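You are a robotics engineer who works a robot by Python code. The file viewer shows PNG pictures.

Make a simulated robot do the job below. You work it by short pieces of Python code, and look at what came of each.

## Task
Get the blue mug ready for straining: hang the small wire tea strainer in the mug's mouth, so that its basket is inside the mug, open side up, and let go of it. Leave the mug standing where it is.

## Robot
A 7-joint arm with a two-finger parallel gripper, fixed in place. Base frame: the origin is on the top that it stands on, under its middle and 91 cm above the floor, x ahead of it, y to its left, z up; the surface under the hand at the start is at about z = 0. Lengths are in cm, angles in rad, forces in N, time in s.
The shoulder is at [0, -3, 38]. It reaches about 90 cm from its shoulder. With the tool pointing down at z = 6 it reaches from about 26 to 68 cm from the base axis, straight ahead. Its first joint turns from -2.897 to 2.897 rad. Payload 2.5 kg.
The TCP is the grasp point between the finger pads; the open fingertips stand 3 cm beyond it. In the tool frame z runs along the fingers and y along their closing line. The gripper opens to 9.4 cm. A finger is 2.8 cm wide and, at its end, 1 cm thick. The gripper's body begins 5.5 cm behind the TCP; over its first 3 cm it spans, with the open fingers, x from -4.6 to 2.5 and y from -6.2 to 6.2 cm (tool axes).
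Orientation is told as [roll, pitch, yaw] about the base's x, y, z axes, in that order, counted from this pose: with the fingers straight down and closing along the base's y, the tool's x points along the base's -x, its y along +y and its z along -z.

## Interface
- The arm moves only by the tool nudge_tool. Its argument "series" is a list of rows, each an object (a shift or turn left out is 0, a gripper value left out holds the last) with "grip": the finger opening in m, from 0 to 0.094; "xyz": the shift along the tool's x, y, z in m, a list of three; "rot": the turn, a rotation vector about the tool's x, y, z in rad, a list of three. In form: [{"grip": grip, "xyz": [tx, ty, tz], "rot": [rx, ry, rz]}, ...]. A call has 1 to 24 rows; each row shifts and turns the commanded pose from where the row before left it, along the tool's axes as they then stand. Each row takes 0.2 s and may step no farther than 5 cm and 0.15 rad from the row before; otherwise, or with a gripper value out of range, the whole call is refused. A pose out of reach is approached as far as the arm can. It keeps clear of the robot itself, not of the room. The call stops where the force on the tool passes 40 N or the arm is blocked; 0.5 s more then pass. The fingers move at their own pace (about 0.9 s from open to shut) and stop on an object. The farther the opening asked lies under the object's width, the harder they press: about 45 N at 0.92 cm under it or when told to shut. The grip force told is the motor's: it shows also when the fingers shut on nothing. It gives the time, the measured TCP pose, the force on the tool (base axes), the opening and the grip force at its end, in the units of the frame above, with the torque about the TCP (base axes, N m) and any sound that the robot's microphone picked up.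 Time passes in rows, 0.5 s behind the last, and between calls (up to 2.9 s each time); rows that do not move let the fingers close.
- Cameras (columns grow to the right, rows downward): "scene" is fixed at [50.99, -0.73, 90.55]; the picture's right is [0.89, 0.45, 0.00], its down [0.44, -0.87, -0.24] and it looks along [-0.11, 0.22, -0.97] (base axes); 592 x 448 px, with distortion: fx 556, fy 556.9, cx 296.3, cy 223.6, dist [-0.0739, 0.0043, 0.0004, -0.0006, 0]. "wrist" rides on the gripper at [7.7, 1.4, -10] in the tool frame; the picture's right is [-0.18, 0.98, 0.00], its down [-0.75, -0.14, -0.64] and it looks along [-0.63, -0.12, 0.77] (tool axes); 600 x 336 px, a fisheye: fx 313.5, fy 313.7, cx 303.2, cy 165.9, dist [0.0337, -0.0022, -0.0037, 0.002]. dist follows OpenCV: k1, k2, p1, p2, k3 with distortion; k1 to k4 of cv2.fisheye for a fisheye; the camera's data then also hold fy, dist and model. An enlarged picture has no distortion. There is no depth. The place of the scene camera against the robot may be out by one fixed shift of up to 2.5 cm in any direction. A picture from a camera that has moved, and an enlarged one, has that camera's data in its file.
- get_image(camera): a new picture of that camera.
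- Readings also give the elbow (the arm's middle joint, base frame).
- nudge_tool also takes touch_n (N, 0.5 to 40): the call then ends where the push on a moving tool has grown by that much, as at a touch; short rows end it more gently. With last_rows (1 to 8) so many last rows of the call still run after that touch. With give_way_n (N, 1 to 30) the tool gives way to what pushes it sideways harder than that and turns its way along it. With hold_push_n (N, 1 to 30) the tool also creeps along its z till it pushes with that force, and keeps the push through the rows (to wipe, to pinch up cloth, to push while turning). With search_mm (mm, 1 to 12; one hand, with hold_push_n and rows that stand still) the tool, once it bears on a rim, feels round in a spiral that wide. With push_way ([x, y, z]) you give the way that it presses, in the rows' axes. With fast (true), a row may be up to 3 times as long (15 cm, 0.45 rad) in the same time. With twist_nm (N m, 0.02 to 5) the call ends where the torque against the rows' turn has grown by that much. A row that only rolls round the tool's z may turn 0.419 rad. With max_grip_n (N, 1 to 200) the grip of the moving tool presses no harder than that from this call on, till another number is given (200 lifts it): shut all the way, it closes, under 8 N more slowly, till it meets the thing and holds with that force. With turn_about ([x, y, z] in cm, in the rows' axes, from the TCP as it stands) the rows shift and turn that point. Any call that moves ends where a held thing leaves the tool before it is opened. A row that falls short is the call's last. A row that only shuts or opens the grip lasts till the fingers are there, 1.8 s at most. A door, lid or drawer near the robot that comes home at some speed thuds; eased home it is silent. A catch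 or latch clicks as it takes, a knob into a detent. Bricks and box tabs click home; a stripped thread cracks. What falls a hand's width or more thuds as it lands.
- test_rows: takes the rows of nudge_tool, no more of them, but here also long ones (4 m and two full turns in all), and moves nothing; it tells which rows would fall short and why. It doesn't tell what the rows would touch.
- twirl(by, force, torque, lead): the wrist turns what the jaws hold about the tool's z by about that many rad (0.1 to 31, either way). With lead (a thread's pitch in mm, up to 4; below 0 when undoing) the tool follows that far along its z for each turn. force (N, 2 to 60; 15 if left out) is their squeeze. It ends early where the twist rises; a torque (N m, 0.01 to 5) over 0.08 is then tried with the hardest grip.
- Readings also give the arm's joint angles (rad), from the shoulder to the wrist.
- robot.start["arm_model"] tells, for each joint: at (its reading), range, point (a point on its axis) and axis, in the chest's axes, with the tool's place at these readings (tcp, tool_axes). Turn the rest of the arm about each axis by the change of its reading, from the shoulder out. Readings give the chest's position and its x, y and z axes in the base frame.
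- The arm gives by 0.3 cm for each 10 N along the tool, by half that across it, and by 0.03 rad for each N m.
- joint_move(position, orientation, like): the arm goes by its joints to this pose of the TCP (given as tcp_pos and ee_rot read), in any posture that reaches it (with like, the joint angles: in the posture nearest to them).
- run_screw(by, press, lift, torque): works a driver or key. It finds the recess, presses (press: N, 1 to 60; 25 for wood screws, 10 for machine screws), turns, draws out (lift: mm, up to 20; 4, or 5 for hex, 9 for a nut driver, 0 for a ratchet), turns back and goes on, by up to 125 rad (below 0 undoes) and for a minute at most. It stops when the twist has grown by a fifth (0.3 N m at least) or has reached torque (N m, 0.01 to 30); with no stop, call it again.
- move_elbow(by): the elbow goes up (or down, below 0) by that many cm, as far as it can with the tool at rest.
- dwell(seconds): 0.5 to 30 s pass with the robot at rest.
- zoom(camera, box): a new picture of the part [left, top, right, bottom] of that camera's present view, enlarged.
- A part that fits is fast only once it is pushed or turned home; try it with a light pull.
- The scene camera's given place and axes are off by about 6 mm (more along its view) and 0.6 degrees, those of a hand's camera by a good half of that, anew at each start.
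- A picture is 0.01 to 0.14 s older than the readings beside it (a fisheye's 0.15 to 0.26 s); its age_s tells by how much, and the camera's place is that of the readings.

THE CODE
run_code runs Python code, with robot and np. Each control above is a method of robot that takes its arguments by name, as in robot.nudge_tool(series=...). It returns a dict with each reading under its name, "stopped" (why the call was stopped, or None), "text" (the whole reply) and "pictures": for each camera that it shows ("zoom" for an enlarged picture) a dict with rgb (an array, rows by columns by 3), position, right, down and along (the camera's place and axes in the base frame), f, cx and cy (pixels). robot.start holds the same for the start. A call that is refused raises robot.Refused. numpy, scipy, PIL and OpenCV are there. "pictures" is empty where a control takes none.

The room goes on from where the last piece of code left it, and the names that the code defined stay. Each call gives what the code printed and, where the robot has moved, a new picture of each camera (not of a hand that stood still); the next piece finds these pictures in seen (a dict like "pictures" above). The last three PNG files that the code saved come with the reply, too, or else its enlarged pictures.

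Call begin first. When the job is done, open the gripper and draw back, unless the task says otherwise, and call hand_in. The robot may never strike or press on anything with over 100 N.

Request:
begin()

```text
The code runs in /workdir/runs/start0.
t: 0.0
tcp_pos: [42.31, 17.67, 32.89]
ee_rot: [0.001, 0.0, 0.001]
contact_force: [-1.0, 1.1, -0.3]
ft_torque: [0.02, 0.01, -0.01]
gripper_width: 9.42
grasp_force: 0.0
joint angles: [-0.445, 0.433, 0.014, 1.773, -0.007, 0.935, 0.461]
elbow: [16.87, 5.17, 69.44]
chest position: [-0.13, -0.03, 38.05]
chest axes: [[1.0, 0.0, 0.0], [0.0, 1.0, 0.0], [0.0, 0.0, 1.0]]
at 0 s; pictures: scene, wrist
```

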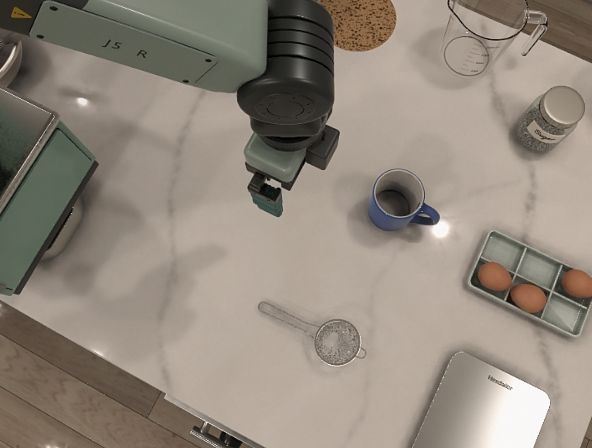

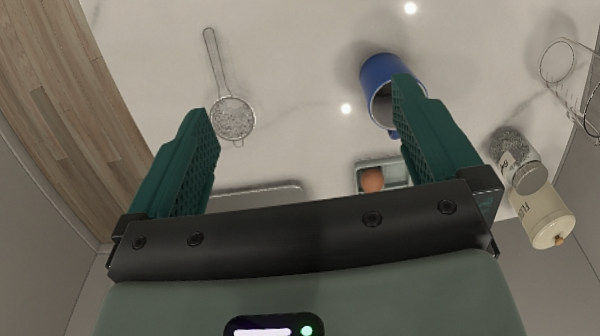

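```python
from PIL import Image
print(robot.start.keys())
for k,v in robot.start['pictures'].items():
    print(k,{a:b for a,b in v.items() if a!='rgb'})
print(robot.start['arm_model'])
z1=robot.zoom(camera='scene',box=[245,275,385,385])
z2=robot.zoom(camera='scene',box=[345,150,455,250])
z3=robot.zoom(camera='wrist',box=[170,15,290,155])
for i,z in enumerate([z1,z2,z3]):
    p=z['pictures']['zoom']; print({a:b for a,b in p.items() if a!='rgb'},p['rgb'].shape)
```

```text
dict_keys(['stopped', 'text', 't', 'tcp_pos', 'ee_rot', 'contact_force', 'ft_torque', 'gripper_width', 'grasp_force', 'joint angles', 'elbow', 'chest position', 'chest axes', 'pictures', 'arm_model'])
scene {'position': array([50.99, -0.73, 90.55]), 'right': array([0.8917, 0.4526, 0.    ]), 'down': array([ 0.439 , -0.8651, -0.2426]), 'along': array([-0.1098,  0.2163, -0.9701]), 'f': 556.0, 'cx': 296.3, 'cy': 223.6, 'fy': 556.9, 'dist': array([-0.0739,  0.0043,  0.0004, -0.0006,  0.    ]), 'model': 'radial', 'age_s': 0.027}
wrist {'position': array([34.59, 19.12, 42.78]), 'right': array([0.1839, 0.9829, 0.0012]), 'down': array([ 0.7533, -0.1417,  0.6423]), 'along': array([ 0.6315, -0.1172, -0.7665]), 'f': 313.5, 'cx': 303.2, 'cy': 165.9, 'fy': 313.7, 'dist': array([ 0.0337, -0.0022, -0.0037,  0.002 ]), 'model': 'fisheye', 'age_s': 0.215}
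{'at': [-0.44436, 0.43302, 0.01344, 1.77256, -0.00698, 0.93602, 0.46077], 'range': [[-2.86234, 2.86234], [-1.46608, 2.05949], [-2.56563, 2.56563], [0.03491, 2.56563], [-2.86234, 2.86234], [-2.00713, 2.00713], [-3.00197, 3.00197]], 'point': [[0.0, -3.0, -11.0], [0.0, -3.0, 0.0], [4.16, -1.02, 9.96], [16.88, 5.1, 31.63], [26.36, 9.77, 28.48], [42.27, 17.67, 15.41], [42.27, 17.67, 8.41]], 'axis': [[0.0, 0.0, -1.0], [-0.43, 0.9029, 0.0], [0.3788, 0.1804, 0.9077], [-0.4409, 0.8975, 0.0056], [0.7213, 0.358, -0.5929], [-0.4446, 0.8957, 0.0], [0.0001, 0.0, -1.0]], 'slides': [False, False, False, False, False, False, False], 'tcp': [42.27, 17.67, -5.09], 'tool_axes': [[-1.0, 0.0, -0.0001], [0.0, 1.0, 0.0], [0.0001, 0.0, -1.0]]}
{'position': array([50.99, -0.73, 90.55]), 'right': array([0.8917, 0.4526, 0.    ]), 'down': array([ 0.439 , -0.8651, -0.2426]), 'along': array([-0.1098,  0.2163, -0.9701]), 'f': 2254.5, 'cx': 219.2, 'cy': -208.5, 'age_s': 0.027} (450, 592, 3)
{'position': array([50.99, -0.73, 90.55]), 'right': array([0.8917, 0.4526, 0.    ]), 'down': array([ 0.439 , -0.8651, -0.2426]), 'along': array([-0.1098,  0.2163, -0.9701]), 'f': 2489.4, 'cx': -171.3, 'cy': 331.7, 'age_s': 0.027} (450, 592, 3)
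{'position': array([34.59, 19.12, 42.78]), 'right': array([0.1839, 0.9829, 0.0012]), 'down': array([ 0.7533, -0.1417,  0.6423]), 'along': array([ 0.6315, -0.1172, -0.7665]), 'f': 1163.8, 'cx': 607.1, 'cy': 640.4, 'age_s': 0.215} (600, 600, 3)
at 0 s; pictures: 002_zoom.png, 003_zoom.png, 004_zoom.png
```

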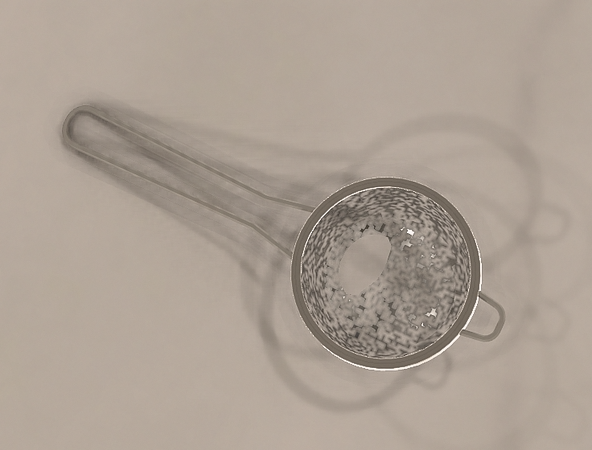

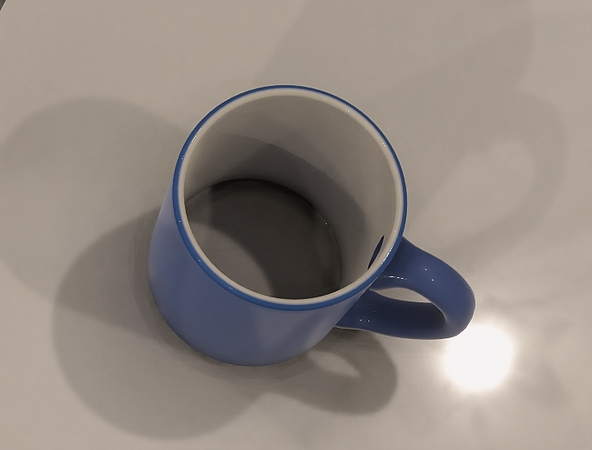

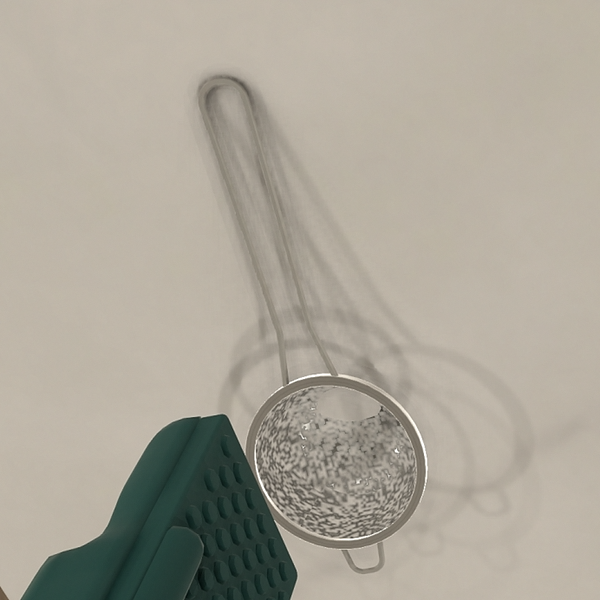

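```python
import cv2
from scipy.spatial.transform import Rotation as Rot
from scipy.optimize import least_squares
def ray(p,u,v):
    if 'dist' in p and p.get('model')=='fisheye':
        K=np.array([[p['f'],0,p['cx']],[0,p['fy'],p['cy']],[0,0,1.]])
        x,y=cv2.fisheye.undistortPoints(np.array([[[u,v]]],float),K,np.array(p['dist'],float))[0,0]
    elif 'dist' in p:
        K=np.array([[p['f'],0,p['cx']],[0,p['fy'],p['cy']],[0,0,1.]])
        x,y=cv2.undistortPoints(np.array([[[u,v]]],float),K,np.array(p['dist'],float))[0,0]
    else:
        x=(u-p['cx'])/p['f']; y=(v-p['cy'])/p['f']
    d=x*np.array(p['right'])+y*np.array(p['down'])+np.array(p['along'])
    return np.array(p['position'],float),d/np.linalg.norm(d)
def proj(p,P):
    P=np.atleast_2d(P).astype(float)-np.array(p['position'])
    C=np.stack([P@np.array(p['right']),P@np.array(p['down']),P@np.array(p['along'])],1)
    if 'dist' in p:
        K=np.array([[p['f'],0,p['cx']],[0,p['fy'],p['cy']],[0,0,1.]])
        if p.get('model')=='fisheye':
            return cv2.fisheye.projectPoints(C[None],np.zeros(3),np.zeros(3),K,np.array(p['dist'],float))[0][0]
        return cv2.projectPoints(C,np.zeros(3),np.zeros(3),K,np.array(p['dist'],float))[0][:,0]
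    return np.stack([C[:,0]/C[:,2]*p['f']+p['cx'],C[:,1]/C[:,2]*p['f']+p['cy']],1)
def onz(p,u,v,z):
    o,d=ray(p,u,v); return o+d*(z-o[2])/d[2]
def tri(*obs):
    A=np.zeros((3,3));b=np.zeros(3);rs=[]
    for p,u,v in obs:
        o,d=ray(p,u,v);M=np.eye(3)-np.outer(d,d);A+=M;b+=M@o;rs.append((o,M))
    X=np.linalg.solve(A,b)
    return X,[round(float(np.linalg.norm(M@(X-o))),2) for o,M in rs]
np.set_printoptions(precision=3,suppress=True)
s1=z1['pictures']['zoom'];s2=z2['pictures']['zoom'];w1=z3['pictures']['zoom']
print('end',tri((s1,67,120),(w1,219,77)))
print('ctr',tri((s1,386,273),(w1,338,461)))
print('hook',tri((s1,498,325),(w1,367,571)))
print(onz(w1,219,77,0.2),onz(s1,67,120,0.2))
print('mug',onz(s2,290,197,9.5), onz(s2,250,270,0))
```

```text
end (array([42.   ,  4.739,  2.275]), [0.39, 0.39])
ctr (array([55.277,  4.837,  4.723]), [0.14, 0.14])
hook (array([59.603,  4.864,  6.029]), [0.05, 0.05])
[42.708  4.251  0.2  ] [41.462  4.634  0.2  ]
mug [53.673 28.657  9.5  ] [53.829 28.794  0.   ]
at 0 s; pictures: none, as the robot has not moved
```

```python
R0=np.diag([-1.,1,-1])
def Rof(e): return Rot.from_euler('xyz',e).as_matrix()@R0
state={'p':np.array(robot.start['tcp_pos'],float),'R':Rof([0,0,0]),'last':robot.start}
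def rows_to(p0,Ra,p1,Rb,step=3.0,rstep=0.12,nmin=1):
    rv=Rot.from_matrix(Ra.T@Rb).as_rotvec()
    n=max(nmin,int(np.ceil(np.linalg.norm(p1-p0)/step)),int(np.ceil(np.linalg.norm(rv)/rstep)))
    rows=[];R=Ra.copy()
    for i in range(n):
        rows.append({'xyz':[float(a) for a in R.T@((p1-p0)/n)/100],'rot':[float(a) for a in rv/n]})
        R=R@Rot.from_rotvec(rv/n).as_matrix()
    return rows
def show(r):
    print({k:r.get(k) for k in ['stopped','t','tcp_pos','ee_rot','contact_force','ft_torque','gripper_width','grasp_force','joint angles']})
def goto(p,e=None,R=None,step=3.0,rstep=0.12,quiet=False,**kw):
    p=np.array(p,float)
    Rb=R if R is not None else (Rof(e) if e is not None else state['R'])
    rows=rows_to(state['p'],state['R'],p,Rb,step,rstep)
    for i in range(0,len(rows),24):
        r=robot.nudge_tool(series=rows[i:i+24],**kw)
        state['last']=r
        if r['stopped']:
            state['p']=np.array(r['tcp_pos'],float);state['R']=Rof(r['ee_rot']);print(r['text']);return r
    state['p']=p;state['R']=Rb
    if not quiet: show(r)
    return r
def pic(c='wrist'): return robot.get_image(camera=c)['pictures'][c]
def zoom(c,box): return robot.zoom(camera=c,box=[int(b) for b in box])['pictures']['zoom']
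def zoom_on(pts,c='wrist',margin=15):
    p=pic(c);uv=proj(p,np.array(pts));lo=uv.min(0)-margin;hi=uv.max(0)+margin
    H,W=p['rgb'].shape[:2]
    return zoom(c,[max(0,lo[0]),max(0,lo[1]),min(W,hi[0]),min(H,hi[1])])
r=goto([42,3,20],[0,0,0])
print(r['text'])
SP=[[42,4,0],[60,4.5,5],[55,8,4],[55,1,4]]
w2=zoom_on(SP)
```

```text
{'stopped': None, 't': 1.9, 'tcp_pos': [41.81, 3.05, 19.84], 'ee_rot': [0.003, 0.0, 0.001], 'contact_force': [-0.8, -0.3, 0.1], 'ft_torque': [-0.02, 0.04, -0.02], 'gripper_width': 9.42, 'grasp_force': 0.1, 'joint angles': [-0.145, 0.574, -0.005, 2.047, 0.007, 0.52, 0.134]}
t: 1.9
tcp_pos: [41.81, 3.05, 19.84]
ee_rot: [0.003, 0.0, 0.001]
contact_force: [-0.8, -0.3, 0.1]
ft_torque: [-0.02, 0.04, -0.02]
gripper_width: 9.42
grasp_force: 0.1
joint angles: [-0.145, 0.574, -0.005, 2.047, 0.007, 0.52, 0.134]
elbow: [22.5, 0.26, 66.62]
joints allow a turn about the tool's z of: [3.84, -4.189]
chest position: [-0.13, -0.03, 38.05]
chest axes: [[1.0, 0.0, 0.0], [0.0, 1.0, 0.0], [0.0, 0.0, 1.0]]
at 2 s; pictures: scene, wrist, 007_zoom.png
```

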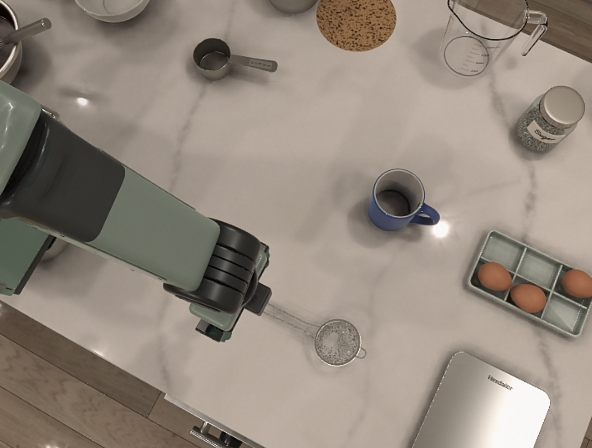

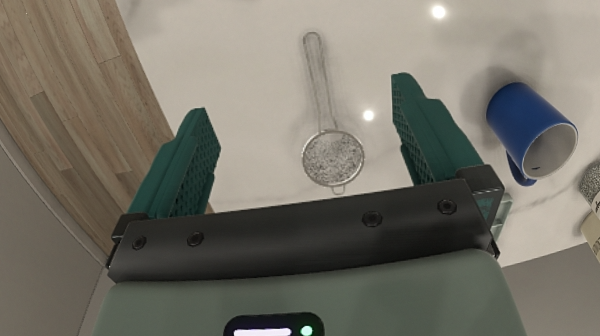

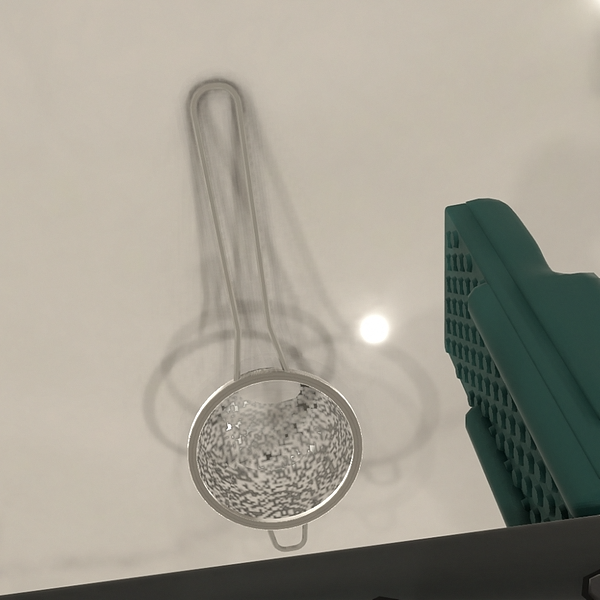

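```python
print('end',tri((w2,216,83),(w1,219,77)))
print('hook',tri((w2,290,549),(w1,367,571)))
r=goto([52,-1,17],[0,0,np.pi/2])
w3=zoom_on(SP)
m3=zoom_on([[49,28,0],[60,28,0],[49,32,10],[62,32,10],[54,24,0]])
```

```text
end (array([42.957,  3.725, -1.357]), [0.05, 0.05])
hook (array([61.64 ,  3.785,  2.915]), [0.12, 0.12])
{'stopped': None, 't': 5.1, 'tcp_pos': [52.08, -1.11, 16.98], 'ee_rot': [0.0, -0.008, 1.578], 'contact_force': [0.4, -0.5, 0.3], 'ft_torque': [0.0, -0.02, -0.01], 'gripper_width': 9.42, 'grasp_force': 0.0, 'joint angles': [0.237, 0.846, 0.393, 1.665, -0.442, 0.717, -1.204]}
at 5 s; pictures: scene, wrist, 011_zoom.png, 013_zoom.png
```

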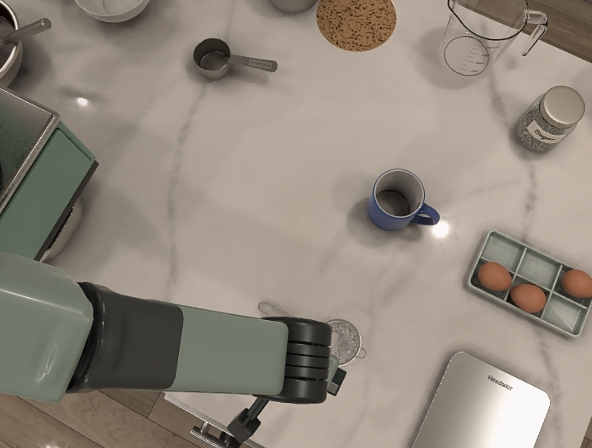

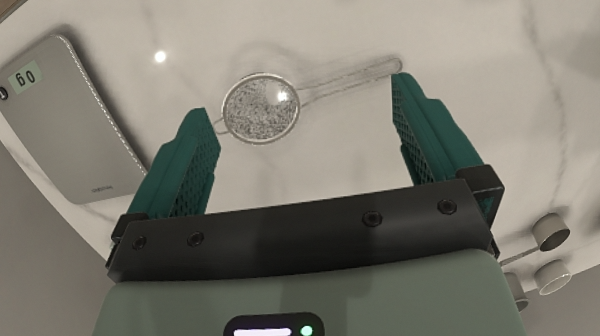

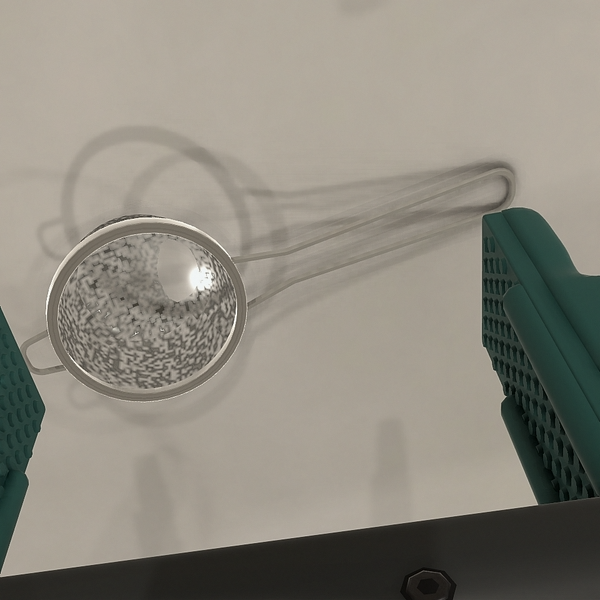

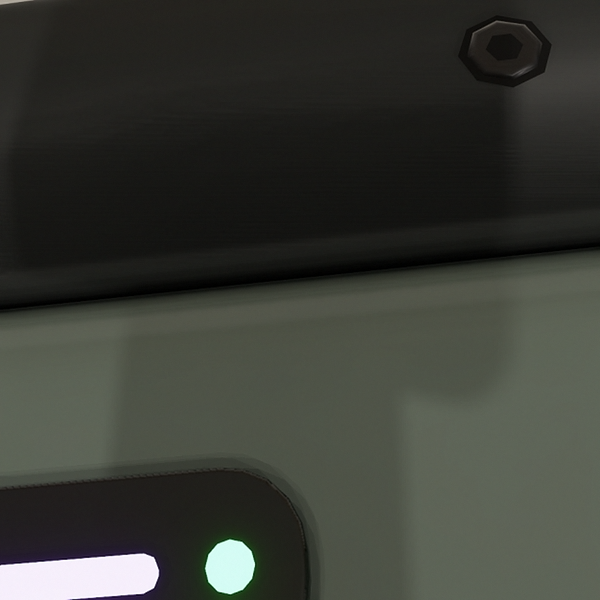

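```python
print('end',tri((w2,216,83),(w1,219,77),(w3,513,180)))
print('hook',tri((w2,290,549),(w1,367,571),(w3,26,358)))
Rt=Rot.from_euler('x',0.45).as_matrix()@Rof([0,0,np.pi/2])
print(Rt[:,2])
r=goto([52,-8,15],R=Rt)
w4=zoom_on(SP)
r=goto([52,5,24],[0,0,np.pi/2])
r=goto([55,21,24],[0,0,np.pi/2])
MP=[[49,28,0],[60,28,0],[49,32,10],[62,32,10],[54,24,0]]
m1=zoom_on(MP)
r=goto([51,26,24],[0,0,0])
m2=zoom_on(MP)
```

```text
end (array([43.036,  3.666, -1.655]), [0.08, 0.06, 0.02])
hook (array([60.777,  4.142,  4.132]), [0.45, 0.13, 0.33])
[ 0.     0.435 -0.9  ]
{'stopped': None, 't': 6.2, 'tcp_pos': [52.1, -8.0, 15.21], 'ee_rot': [-0.007, -0.451, 1.578], 'contact_force': [0.5, 0.5, 0.5], 'ft_torque': [-0.01, 0.01, 0.01], 'gripper_width': 9.42, 'grasp_force': 0.0, 'joint angles': [0.71, 1.058, 0.702, 1.574, -0.234, 0.782, -1.674]}
{'stopped': None, 't': 7.9, 'tcp_pos': [52.04, 4.78, 23.96], 'ee_rot': [-0.002, -0.001, 1.568], 'contact_force': [0.2, -0.2, 0.5], 'ft_torque': [0.02, 0.0, -0.02], 'gripper_width': 9.42, 'grasp_force': 0.0, 'joint angles': [0.159, 0.737, 0.454, 1.625, -0.398, 0.869, -1.115]}
{'stopped': None, 't': 9.5, 'tcp_pos': [54.94, 20.9, 24.23], 'ee_rot': [0.0, 0.003, 1.57], 'contact_force': [0.2, 1.0, -0.3], 'ft_torque': [0.0, -0.03, -0.01], 'gripper_width': 9.42, 'grasp_force': 0.1, 'joint angles': [-0.171, 0.915, 0.438, 1.255, -0.398, 1.056, -0.915]}
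{'stopped': None, 't': 12.8, 'tcp_pos': [51.06, 26.1, 24.08], 'ee_rot': [0.0, 0.0, -0.001], 'contact_force': [0.4, 1.0, 0.1], 'ft_torque': [0.03, 0.0, -0.02], 'gripper_width': 9.42, 'grasp_force': 0.1, 'joint angles': [-0.473, 0.841, 0.072, 1.325, -0.065, 0.979, 0.56]}
at 13 s; pictures: scene, wrist, 017_zoom.png, 021_zoom.png, 024_zoom.png
```

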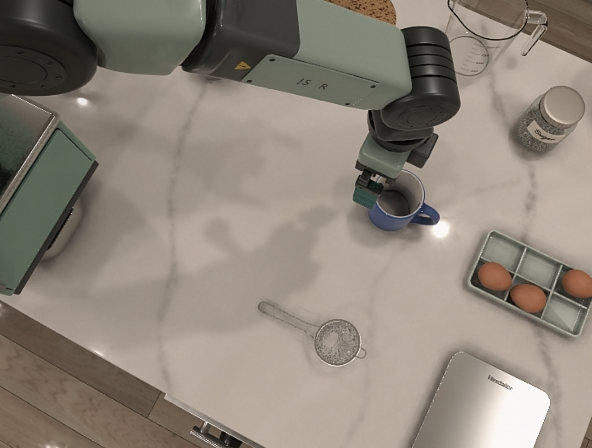

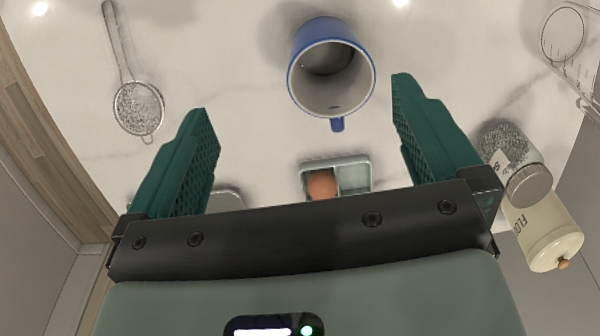

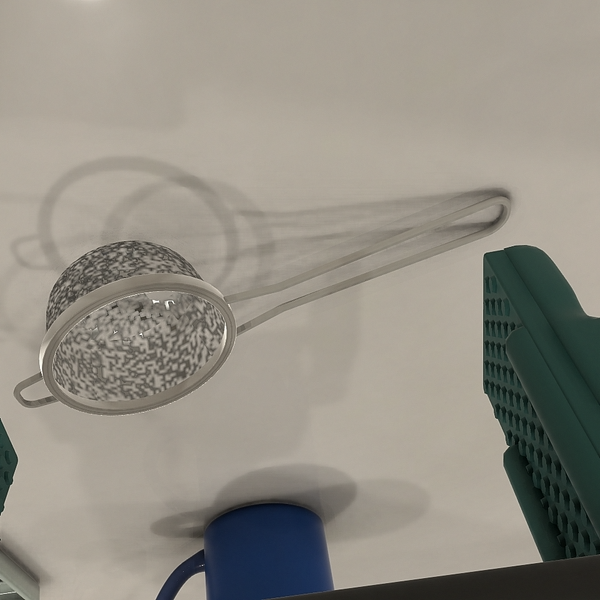

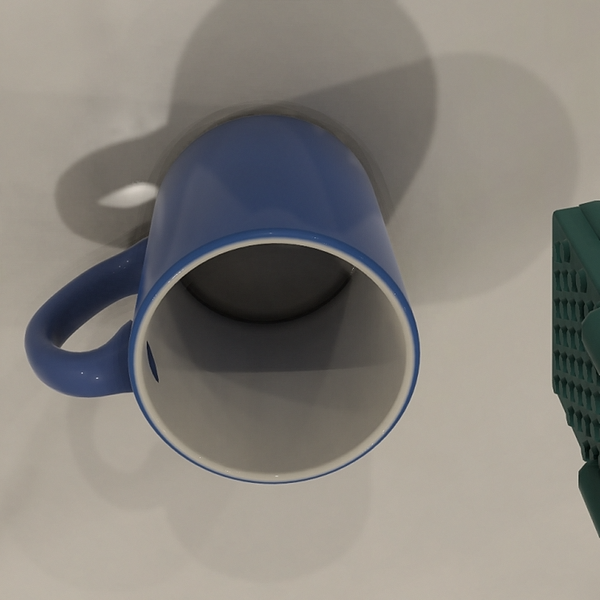

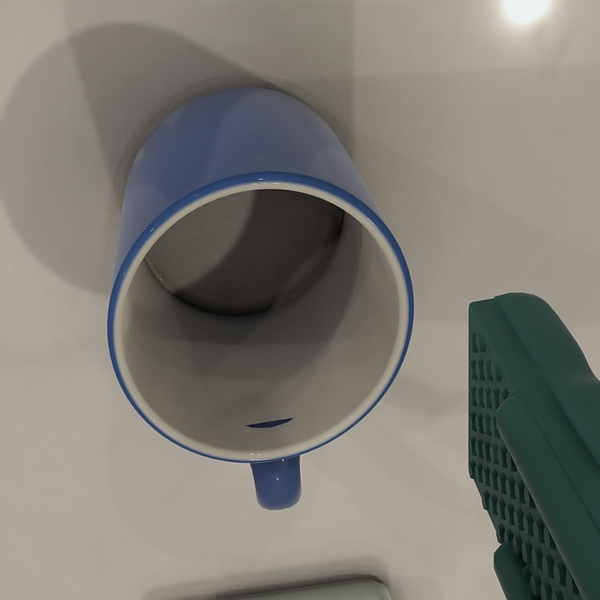

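```python
print('end',tri((w2,216,83),(w1,219,77),(w3,513,180),(w4,508,205)))
print('hook',tri((w2,290,549),(w1,367,571),(w3,26,358),(w4,17,394)))
print('kinkL(-y)',tri((w2,237,325),(w1,281,335),(w3,287,252),(w4,277,289)))
print('kinkR(+y)',tri((w2,269,320),(w1,308,322),(w3,292,282),(w4,281,308)))
def circ_res(p,pts,c,n,r):
    out=[]
    for u,v in pts:
        o,d=ray(p,u,v);t=((c-o)@n)/(d@n);X=o+t*d;out.append(np.linalg.norm(X-c)-r)
    return out
mobs=[(m1,[(128,357),(421,352),(273,228),(277,484),(170,264),(380,267),(170,446),(380,446)]),
      (m2,[(108,322),(414,312),(262,172),(262,463),(152,215),(370,213),(152,421),(370,419)]),
      (s2,[(172,195),(408,199),(290,85),(290,310)])]
f=lambda x:np.concatenate([circ_res(p,pts,x[:3],np.array([0,0,1.]),x[3]) for p,pts in mobs[:2]])
s=least_squares(f,[54,28,9,4]);print(s.x,s.fun)
sobs=[(w2,[(187,455),(362,445),(272,370),(272,531)]),
      (w3,[(46,315),(248,305),(150,217),(143,402)]),
      (w4,[(39,362),(237,330),(150,278),(125,415)]),
      (w1,[(246,452),(428,470),(325,375),(348,549)])]
def f(x):
    n=np.array([x[4],x[5],1]);n/=np.linalg.norm(n)
    return np.concatenate([circ_res(p,pts,x[:3],n,x[3]) for p,pts in sobs])
s=least_squares(f,[56,4,3,3.5,-0.3,0]);print(s.x,s.fun)
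for p in (w1,w2,w3,w4,m1,m2): print(p['position'],p['along'],p['f'])
```

```text
end (array([43.056,  3.816, -0.736]), [0.32, 0.19, 0.55, 0.65])
hook (array([60.913,  4.141,  4.175]), [0.56, 0.04, 0.27, 0.4])
kinkL(-y) (array([51.379,  3.441,  1.698]), [0.71, 0.07, 0.23, 0.57])
kinkR(+y) (array([51.321,  4.622,  1.617]), [0.61, 0.2, 0.28, 0.6])
[55.068 27.801  9.226  3.876] [ 0.196 -0.241 -0.201  0.21   0.075 -0.342  0.254  0.058  0.207 -0.22
  0.208 -0.234  0.39  -0.053 -0.095 -0.212]
[56.39   4.148  3.22   3.533 -0.328 -0.006] [ 0.372 -0.377  0.41  -0.547  0.141 -0.156 -0.076 -0.032  0.4   -0.167
 -0.351  0.296 -0.019  0.204  0.014 -0.112]
[34.59 19.12 42.78] [ 0.631 -0.117 -0.766] 1163.8
[34.14  4.47 29.75] [ 0.631 -0.117 -0.767] 860.3
[50.62 -8.83 26.85] [ 0.115  0.637 -0.762] 777.6
[ 50.72 -19.33  20.72] [ 0.116  0.902 -0.416] 828.5
[53.54 13.2  34.08] [ 0.121  0.631 -0.766] 1077.8
[43.36 27.31 33.96] [ 0.63  -0.12  -0.767] 1035.4
at 13 s; pictures: none, as the robot has not moved
```

```python
def corr(p,c):
    q=dict(p);M=np.stack([p['right'],p['down'],p['along']],1).astype(float)
    q['position']=np.array(p['position'])+M@c[:3]
    M2=M@Rot.from_rotvec(c[3:6]).as_matrix()
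    q['right'],q['down'],q['along']=M2.T
    return q
pobs={'end':[(w2,216,83),(w1,219,77),(w3,513,180),(w4,508,205)],
'hook':[(w2,290,549),(w1,367,571),(w3,26,358),(w4,17,394)],
'kl':[(w2,237,325),(w1,281,335),(w3,287,252),(w4,277,289)],
'kr':[(w2,269,320),(w1,308,322),(w3,292,282),(w4,281,308)]}
def pt_res(obs,X,c):
    out=[]
    for p,u,v in obs:
        q=corr(p,c);uv=proj(q,X)[0];out+=list((uv-[u,v])/q['f']*np.linalg.norm(X-q['position']))
    return out
def f(x):
    c=x[:6];res=list(c[:3]/0.4*0.08)+list(c[3:]/0.007*0.08)
    res+=pt_res(pobs['end'],x[6:9],c)+pt_res(pobs['hook'],x[9:12],c)
    res+=list(0.3*np.array(pt_res(pobs['kl'],x[12:15],c)+pt_res(pobs['kr'],x[15:18],c)))
    for p,pts in mobs[:2]: res+=circ_res(corr(p,c),pts,x[18:21],np.array([0,0,1.]),x[21])
    n=np.array([x[26],x[27],1]);n/=np.linalg.norm(n)
    for p,pts in sobs: res+=circ_res(corr(p,c),pts,x[22:25],n,x[25])
    return np.array(res)
x0=np.r_[np.zeros(6),43,4,0,61,4,4,51,3.4,1.7,51,4.6,1.7,55,28,9,3.9,56,4,3,3.5,-.3,0]
s=least_squares(f,x0);x=s.x
print('cam',x[:6]);print(x[6:18].reshape(4,3));print('mug',x[18:22]);print('ring',x[22:]);print(s.fun)
```

```text
cam [ 0.541  0.878 -1.574 -0.001 -0.007  0.008]
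[[42.655  4.017  0.267]
 [61.036  4.248  5.158]
 [51.199  3.6    2.688]
 [51.135  4.805  2.623]]
mug [54.92  28.113 10.376  3.97 ]
ring [56.441  4.257  4.127  3.648 -0.238 -0.03 ]
[ 0.108  0.176 -0.315 -0.011 -0.079  0.096 -0.242 -0.051 -0.152  0.006
 -0.032  0.612 -0.065 -0.304  0.117  0.132  0.068 -0.059 -0.252 -0.27
  0.303  0.057  0.033  0.083 -0.019 -0.041 -0.004  0.025  0.028 -0.053
  0.018  0.053  0.013  0.02   0.018  0.009  0.047 -0.055  0.008 -0.015
 -0.004  0.017  0.087 -0.05  -0.028  0.079 -0.009 -0.051 -0.007 -0.013
  0.11  -0.093 -0.114  0.082  0.066 -0.203  0.131 -0.084 -0.143  0.073
 -0.101  0.021  0.186 -0.09  -0.026  0.058  0.007  0.103 -0.039  0.039]
at 13 s; pictures: none, as the robot has not moved
```

```python
def crops(items,name,half=30,sc=5,cols=4):
    tiles=[]
    for p,u,v in items:
        im=np.pad(p['rgb'],((half,half),(half,half),(0,0)))
        u0,v0=int(round(u)),int(round(v))
        c=im[v0:v0+2*half+1,u0:u0+2*half+1].astype(np.float32)
        lo,hi=np.percentile(c[c>0],[1,99.5]);c=np.clip((c-lo)/(hi-lo)*255,0,255).astype(np.uint8)
        c=cv2.resize(c,None,fx=sc,fy=sc,interpolation=cv2.INTER_CUBIC)
        cc=(int((half+u-u0+.5)*sc),int((half+v-v0+.5)*sc))
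        cv2.drawMarker(c,cc,(255,0,0),cv2.MARKER_CROSS,12,1);tiles.append(c)
    while len(tiles)%cols: tiles.append(np.zeros_like(tiles[0]))
    Image.fromarray(np.vstack([np.hstack(tiles[i:i+cols]) for i in range(0,len(tiles),cols)])).save(name)
crops(pobs['end']+pobs['hook']+pobs['kl'],'c1.png',sc=4)
crops([(p,u,v) for p,pts in sobs for u,v in pts],'c2.png',sc=4)
for p in (w1,w2,w3,w4,m1,m2): print({a:b for a,b in p.items() if a!='rgb'})
```

```text
{'position': array([34.59, 19.12, 42.78]), 'right': array([0.184, 0.983, 0.001]), 'down': array([ 0.753, -0.142,  0.642]), 'along': array([ 0.631, -0.117, -0.766]), 'f': 1163.8, 'cx': 607.1, 'cy': 640.4, 'age_s': 0.215}
{'position': array([34.14,  4.47, 29.75]), 'right': array([0.183, 0.983, 0.   ]), 'down': array([ 0.754, -0.14 ,  0.642]), 'along': array([ 0.631, -0.117, -0.767]), 'f': 860.3, 'cx': 190.6, 'cy': 469.9, 'age_s': 0.221}
{'position': array([50.62, -8.83, 26.85]), 'right': array([-0.984,  0.178,  0.   ]), 'down': array([0.136, 0.75 , 0.647]), 'along': array([ 0.115,  0.637, -0.762]), 'f': 777.6, 'cx': 252.4, 'cy': 452.9, 'age_s': 0.225}
{'position': array([ 50.72, -19.33,  20.72]), 'right': array([-0.984,  0.161,  0.075]), 'down': array([0.134, 0.401, 0.906]), 'along': array([ 0.116,  0.902, -0.416]), 'f': 828.5, 'cx': 238.6, 'cy': 506.6, 'age_s': 0.213}
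{'position': array([53.54, 13.2 , 34.08]), 'right': array([-0.982,  0.187, -0.002]), 'down': array([0.142, 0.753, 0.643]), 'along': array([ 0.121,  0.631, -0.766]), 'f': 1077.8, 'cx': 234.3, 'cy': 540.6, 'age_s': 0.207}
{'position': array([43.36, 27.31, 33.96]), 'right': array([ 0.186,  0.983, -0.001]), 'down': array([ 0.754, -0.142,  0.642]), 'along': array([ 0.63 , -0.12 , -0.767]), 'f': 1035.4, 'cx': 162.6, 'cy': 619.2, 'age_s': 0.218}
at 13 s; pictures: c1.png, c2.png
```

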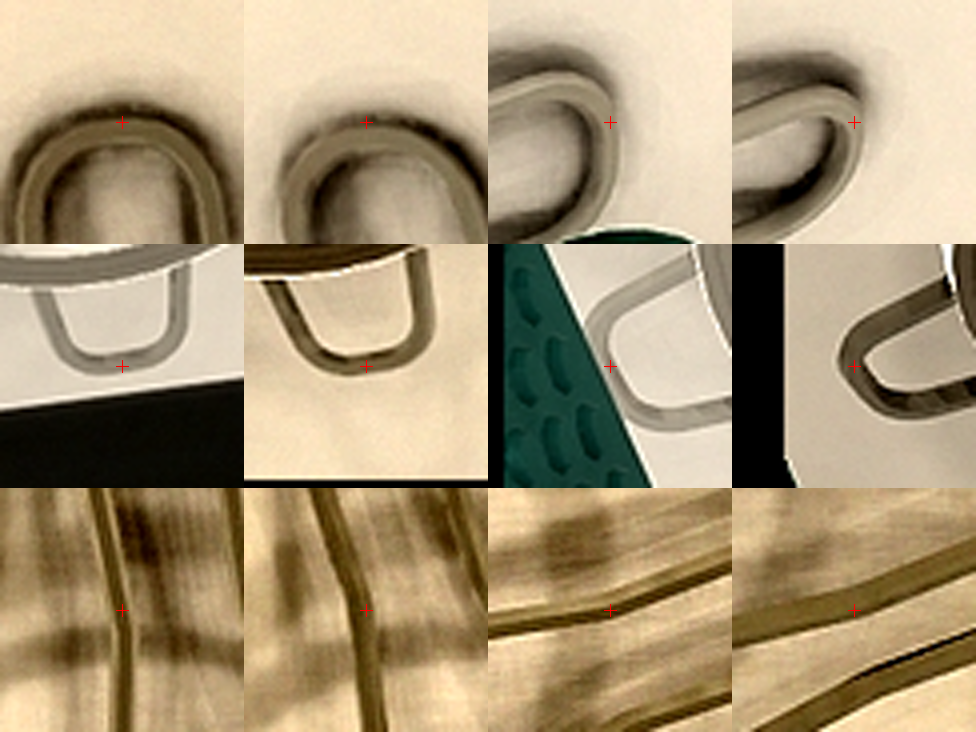

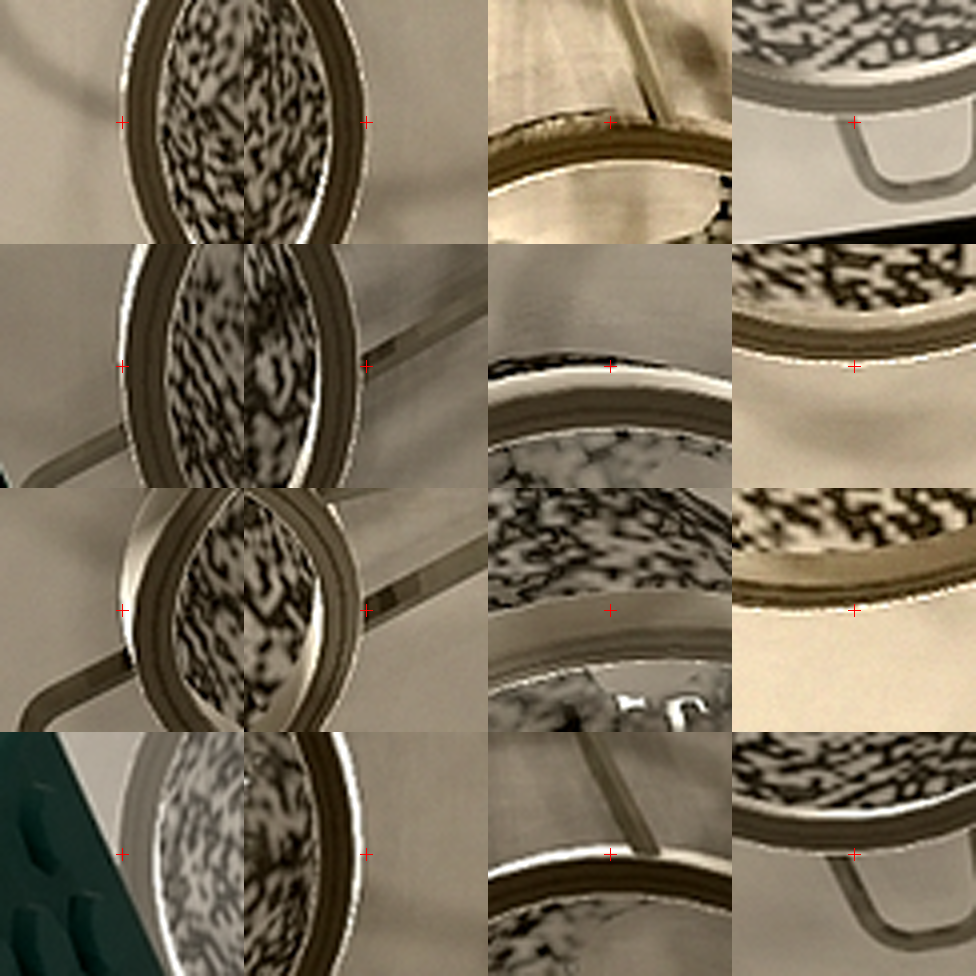

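```python
W0=robot.start['pictures']['wrist']
for u,v in [(219,77),(367,571),(228,415)]:
    o,d=ray(w1,u,v);print(proj(W0,o+30*d))
crops([(W0,*proj(W0,ray(w1,u,v)[0]+30*ray(w1,u,v)[1])[0]) for u,v in [(219,77),(367,571),(228,415),(428,470)]],'c1.png',half=12,sc=10)
def corr(p,c):
    q=dict(p);M=np.stack([p['right'],p['down'],p['along']],1).astype(float)
    q['position']=np.array(p['position'])+M@c[:3]
    M2=M@Rot.from_rotvec(c[3:6]).as_matrix()
    q['right'],q['down'],q['along']=M2.T
    if len(c)>6:
        q['f']=p['f']*(1+c[6])
        if 'fy' in p: q['fy']=p['fy']*(1+c[6])
    return q
for ps,rs,fs in [(0.4,0.007,1e-4),(0.4,0.007,0.1),(5,0.1,1e-4),(0.3,0.1,1e-4)]:
    def f(x):
        c=np.r_[x[:6],x[28]];res=list(c[:3]/ps*0.08)+list(c[3:6]/rs*0.08)+[c[6]/fs*0.08]
        res+=pt_res(pobs['end'],x[6:9],c)+pt_res(pobs['hook'],x[9:12],c)
        res+=list(0.5*np.array(pt_res(pobs['kl'],x[12:15],c)+pt_res(pobs['kr'],x[15:18],c)))
        for p,pts in mobs[:2]: res+=circ_res(corr(p,c),pts,x[18:21],np.array([0,0,1.]),x[21])
        n=np.array([x[26],x[27],1]);n/=np.linalg.norm(n)
        for p,pts in sobs: res+=list(0.5*np.array(circ_res(corr(p,c),pts,x[22:25],n,x[25])))
        return np.array(res)
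    s=least_squares(f,np.r_[x0,0]);x=s.x
    print('cam',x[:6],x[28],'rms',s.fun[7:].std());print(x[6:18].reshape(4,3));print('mug',x[18:22]);print('ring',x[22:28]);print(s.fun[7:23])
```

```text
[[207.825  27.327]]
[[239.408 147.441]]
[[205.175 107.563]]
cam [ 0.588  1.023 -1.364  0.001 -0.008  0.006] -3.8019213325458567e-06 rms 0.12387119899459054
[[42.767  4.015  0.442]
 [60.979  4.274  5.306]
 [51.234  3.614  2.859]
 [51.172  4.808  2.789]]
mug [54.929 28.068 10.663  3.907]
ring [56.431  4.274  4.28   3.617 -0.235 -0.03 ]
[-0.191 -0.046 -0.154  0.016 -0.021  0.554 -0.06  -0.288  0.173  0.157
  0.039 -0.094 -0.281 -0.304  0.315  0.065]
cam [ 0.309  1.02  -0.234 -0.002  0.002  0.004] -0.04294842055356382 rms 0.12305218511734903
[[42.737  3.977  0.496]
 [61.018  4.34   5.432]
 [51.237  3.624  2.931]
 [51.164  4.824  2.853]]
mug [54.921 28.023 10.884  3.877]
ring [56.452  4.321  4.372  3.639 -0.245 -0.014]
[-0.212 -0.104 -0.137  0.065 -0.01   0.535 -0.072 -0.263  0.095  0.114
  0.084 -0.124 -0.321 -0.286  0.315  0.112]
cam [ 0.575  1.216 -1.799  0.    -0.009  0.01 ] -1.1912469858512886e-07 rms 0.12167180527477875
[[42.693  4.013  0.663]
 [61.059  4.212  5.547]
 [51.229  3.583  3.085]
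 [51.168  4.785  3.02 ]]
mug [54.933 28.091 10.919  3.942]
ring [56.483  4.225  4.499  3.649 -0.227 -0.034]
[-0.233 -0.094 -0.13   0.018 -0.036  0.516 -0.085 -0.23   0.135  0.11
  0.086 -0.055 -0.293 -0.349  0.337  0.116]
cam [ 0.775  0.631 -1.132 -0.008 -0.017  0.015] -4.591848574491036e-06 rms 0.1260080322862116
[[42.822  4.106  0.414]
 [60.901  4.108  5.242]
 [51.215  3.583  2.806]
 [51.167  4.772  2.738]]
mug [54.954 28.075 10.494  3.894]
ring [56.382  4.169  4.218  3.595 -0.247 -0.023]
[-0.138 -0.044 -0.158  0.073  0.016  0.562 -0.036 -0.34   0.173  0.13
  0.021 -0.122 -0.304 -0.284  0.297  0.083]
at 13 s; pictures: c1.png
```

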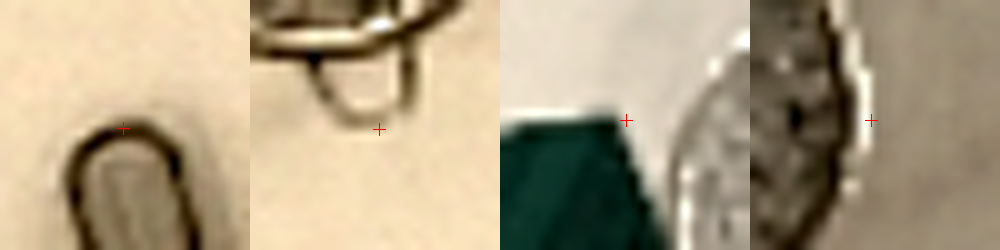

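```python
th=np.radians(15)
n=np.array([-np.sin(th),0,np.cos(th)])
H=np.array([49.2,4.15,1.9])
goto([47,6,22],[0,0,0])
robot.nudge_tool(series=[{'grip':0.045}])
r=goto(H+n*6.0,[0,-th,0.01],step=2.0)
r=robot.dwell(seconds=0.5);show(r)
w5=zoom_on(SP+[[45,4,0]],margin=30)
s5=zoom('scene',[235,255,395,385])
```

```text
{'stopped': None, 't': 14.6, 'tcp_pos': [46.94, 6.07, 22.12], 'ee_rot': [0.001, -0.001, 0.0], 'contact_force': [0.3, 0.3, -0.5], 'ft_torque': [-0.03, 0.0, 0.01], 'gripper_width': 9.42, 'grasp_force': 0.0, 'joint angles': [-0.138, 0.627, 0.07, 1.834, -0.063, 0.682, 0.241]}
{'stopped': None, 't': 17.6, 'tcp_pos': [47.75, 4.01, 7.68], 'ee_rot': [0.001, -0.257, 0.007], 'contact_force': [0.5, 0.8, 0.5], 'ft_torque': [0.01, 0.0, 0.03], 'gripper_width': 4.47, 'grasp_force': 0.1, 'joint angles': [-0.206, 0.899, -0.052, 1.976, -0.115, 0.014, 0.286]}
{'stopped': None, 't': 18.1, 'tcp_pos': [47.71, 4.0, 7.65], 'ee_rot': [0.0, -0.257, 0.008], 'contact_force': [-0.3, -0.1, 0.4], 'ft_torque': [0.0, 0.02, 0.03], 'gripper_width': 4.47, 'grasp_force': 0.0, 'joint angles': [-0.206, 0.899, -0.052, 1.977, -0.115, 0.012, 0.286]}
at 18 s; pictures: scene, wrist, 031_zoom.png, 032_zoom.png
```

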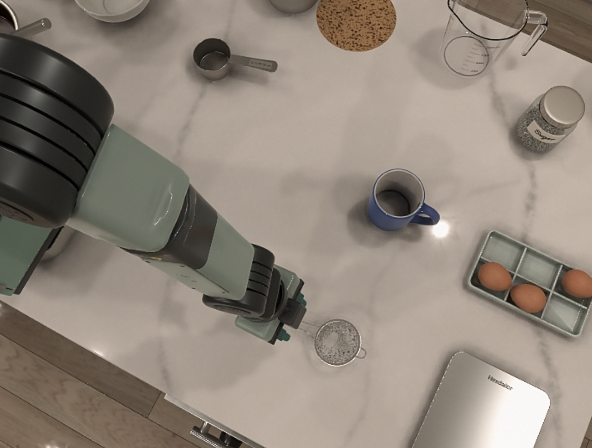

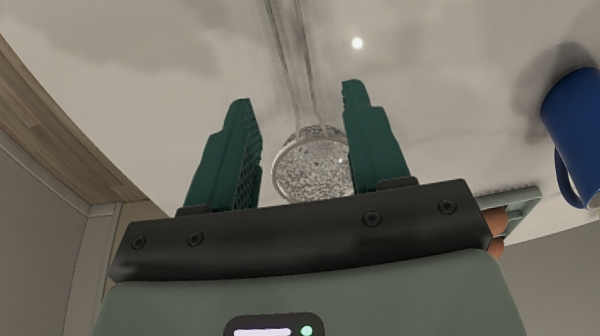

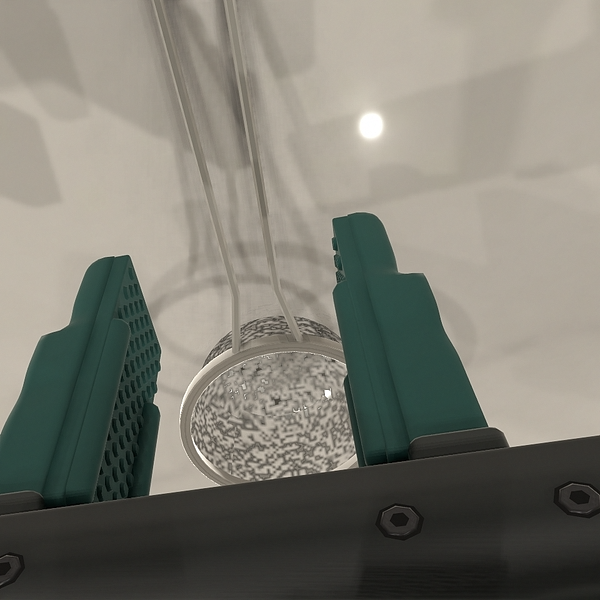

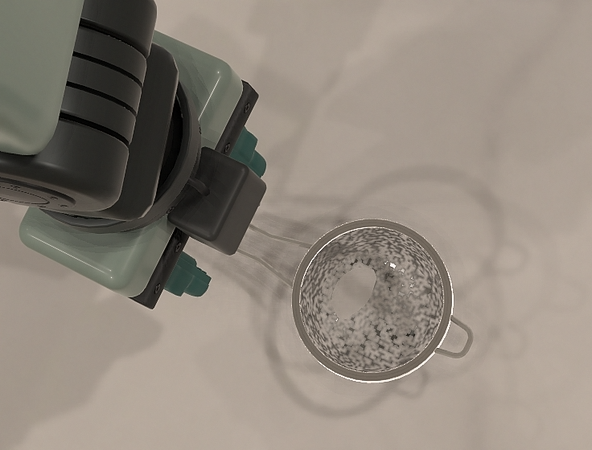

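```python
def toolpose(r): return np.array(r['tcp_pos'],float),Rof(r['ee_rot'])
def intool(X,r):
    p,R=toolpose(r);return (np.array(X)-p)@R
def onplane_tool(p,u,v,r,zt,ax=2):
    o,d=ray(p,u,v);P,R=toolpose(r);o=(o-P)@R;d=d@R
    return o+d*(zt-o[ax])/d[ax]
r5=r
print('cam',intool(w5['position'],r))
print('tips',onplane_tool(w5,130,255,r,3),onplane_tool(w5,333,216,r,3))
for zt in (5.5,6,6.5):
    print(zt,[onplane_tool(w5,u,v,r,zt) for u,v in [(155,0),(229,0),(236,293),(276,287),(236,350),(298,340),(179,420),(280,335)]])
print(tri((w5,236,293),*pobs['kl'][:1]),tri((w5,276,287),*pobs['kr'][:1]))
print(tri((w5,236,293),*pobs['kl']),tri((w5,276,287),*pobs['kr']))
```

```text
cam [ 7.717  1.55  -9.969]
tips [ 1.548 -2.111  3.   ] [1.624 2.209 3.   ]
5.5 [array([ 5.651, -0.681,  5.5  ]), array([5.379, 0.77 , 5.5  ]), array([-1.217, -0.398,  5.5  ]), array([-1.234,  0.666,  5.5  ]), array([-3.017, -0.755,  5.5  ]), array([-3.003,  1.003,  5.5  ]), array([-5.26 , -2.977,  5.5  ]), array([-2.746,  0.537,  5.5  ])]
6 [array([ 5.585, -0.753,  6.   ]), array([5.304, 0.745, 6.   ]), array([-1.506, -0.461,  6.   ]), array([-1.524,  0.637,  6.   ]), array([-3.364, -0.83 ,  6.   ]), array([-3.35 ,  0.985,  6.   ]), array([-5.679, -3.124,  6.   ]), array([-3.084,  0.504,  6.   ])]
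6.5 [array([ 5.518, -0.825,  6.5  ]), array([5.228, 0.72 , 6.5  ]), array([-1.795, -0.524,  6.5  ]), array([-1.813,  0.609,  6.5  ]), array([-3.711, -0.904,  6.5  ]), array([-3.696,  0.967,  6.5  ]), array([-6.099, -3.27 ,  6.5  ]), array([-3.422,  0.472,  6.5  ])]
(array([50.011,  3.442,  2.846]), [0.22, 0.22]) (array([49.876,  4.546,  3.03 ]), [0.17, 0.17])
(array([51.374,  3.454,  1.653]), [0.08, 0.69, 0.05, 0.23, 0.6]) (array([51.321,  4.622,  1.615]), [0.0, 0.61, 0.2, 0.28, 0.6])
at 18 s; pictures: none, as the robot has not moved
```

```python
H=np.array([48.9,4.2,1.82])
r=goto(H+n*2.6,[0,-th,0.015],step=1.0,touch_n=3)
r=robot.dwell(seconds=0.5);show(r);r6=r
w6=zoom('wrist',[200,20,420,215])
```

```text
{'stopped': None, 't': 19.8, 'tcp_pos': [48.26, 4.2, 4.24], 'ee_rot': [0.006, -0.261, 0.015], 'contact_force': [-0.1, 0.2, 0.8], 'ft_torque': [0.03, -0.02, 0.03], 'gripper_width': 4.47, 'grasp_force': 0.1, 'joint angles': [-0.204, 0.993, -0.052, 1.927, -0.115, -0.038, 0.281]}
{'stopped': None, 't': 20.3, 'tcp_pos': [48.25, 4.18, 4.24], 'ee_rot': [0.006, -0.261, 0.015], 'contact_force': [0.1, 0.0, 0.0], 'ft_torque': [0.02, 0.02, 0.03], 'gripper_width': 4.47, 'grasp_force': 0.0, 'joint angles': [-0.204, 0.993, -0.052, 1.927, -0.115, -0.038, 0.281]}
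at 20 s; pictures: scene, wrist, 036_zoom.png
```

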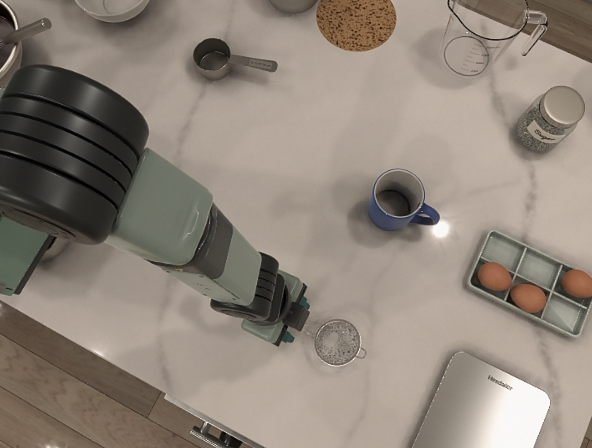

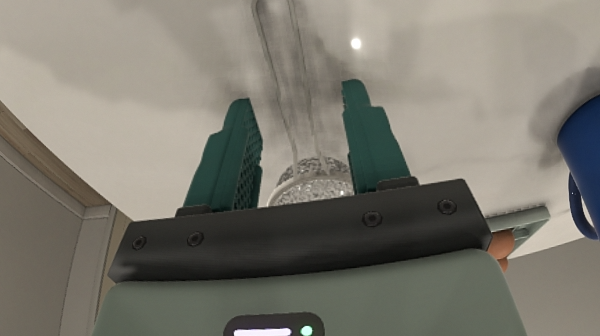

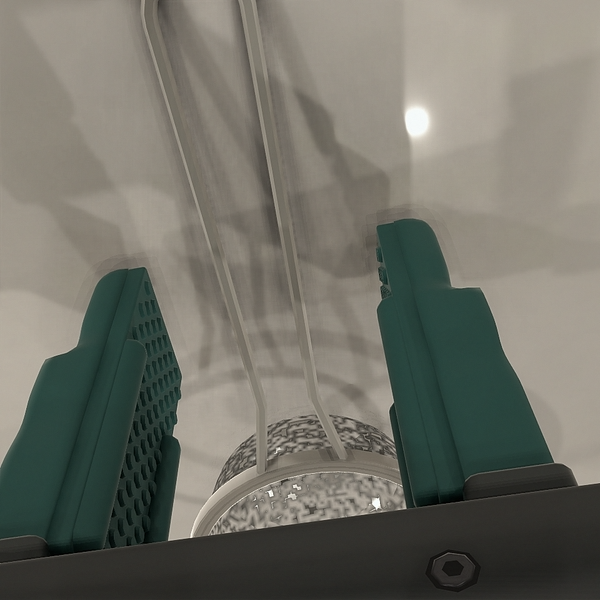

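```python
for a,b in [((236,293),(261,403)),((276,287),(313,393)),((236,350),(262,470)),((298,340),(341,457))]:
    X,e=tri((w5,*a),(w6,*b));print(X,e,intool(X,r6))
for zt in (2.2,2.6,3.0):
    print(zt,[onplane_tool(w6,u,v,r6,zt) for u,v in [(148,30),(250,30),(261,403),(313,393)]])
print('tip corners',[toolpose(r6)[0]+toolpose(r6)[1]@np.array([a,0,3]) for a in (1.5,-1.5)])
```

```text
[51.918  3.31   0.982] [0.07, 0.07] [-2.69  -0.949  4.085]
[52.396  4.49   0.524] [0.07, 0.07] [-3.05   0.22   4.662]
[53.774  2.953  1.6  ] [0.06, 0.06] [-4.637 -1.333  3.963]
[54.032  4.913  1.356] [0.06, 0.06] [-4.852  0.621  4.285]
2.2 [array([ 5.633, -0.938,  2.2  ]), array([5.363, 0.498, 2.2  ]), array([-1.263, -0.695,  2.2  ]), array([-1.208,  0.365,  2.2  ])]
2.6 [array([ 5.56 , -1.015,  2.6  ]), array([5.282, 0.468, 2.6  ]), array([-1.563, -0.765,  2.6  ]), array([-1.507,  0.331,  2.6  ])]
3.0 [array([ 5.487, -1.092,  3.   ]), array([5.2  , 0.438, 3.   ]), array([-1.863, -0.834,  3.   ]), array([-1.805,  0.297,  3.   ])]
tip corners [array([47.575,  4.188,  0.955]), array([50.473,  4.231,  1.729])]
at 20 s; pictures: none, as the robot has not moved
```

```python
r=goto(state['p']+[0,-0.17,0],quiet=True)
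rows=[{'xyz':[0,0,0.001]} for _ in range(18)]
r=robot.nudge_tool(series=rows,touch_n=2.5);show(r);print(r['text'][:300])
state['p']=np.array(r['tcp_pos']);
r=robot.dwell(seconds=0.5);show(r)
```

```text
{'stopped': "stopped in row 14: the force on the tool changed by as much as was asked; the commanded pose now lies on the row's line, as far along as the tool got", 't': 24.2, 'tcp_pos': [48.53, 3.95, 3.32], 'ee_rot': [0.005, -0.261, 0.015], 'contact_force': [-1.1, -0.2, 2.2], 'ft_torque': [-0.06, 0.02, -0.04], 'gripper_width': 4.47, 'grasp_force': 0.1, 'joint angles': [-0.199, 1.023, -0.051, 1.902, -0.115, -0.042, 0.279]}
t: 24.2
tcp_pos: [48.53, 3.95, 3.32]
ee_rot: [0.005, -0.261, 0.015]
contact_force: [-1.1, -0.2, 2.2]
ft_torque: [-0.06, 0.02, -0.04]
gripper_width: 4.47
grasp_force: 0.1
joint angles: [-0.199, 1.023, -0.051, 1.902, -0.115, -0.042, 0.279]
elbow: [32.49, 3.52, 53.83]
joints allow a turn about the tool
{'stopped': None, 't': 24.7, 'tcp_pos': [48.54, 3.95, 3.32], 'ee_rot': [0.005, -0.261, 0.015], 'contact_force': [-0.6, 0.2, -0.4], 'ft_torque': [0.0, 0.01, -0.03], 'gripper_width': 4.47, 'grasp_force': 0.0, 'joint angles': [-0.199, 1.023, -0.051, 1.902, -0.117, -0.044, 0.279]}
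at 25 s; pictures: scene, wrist
```

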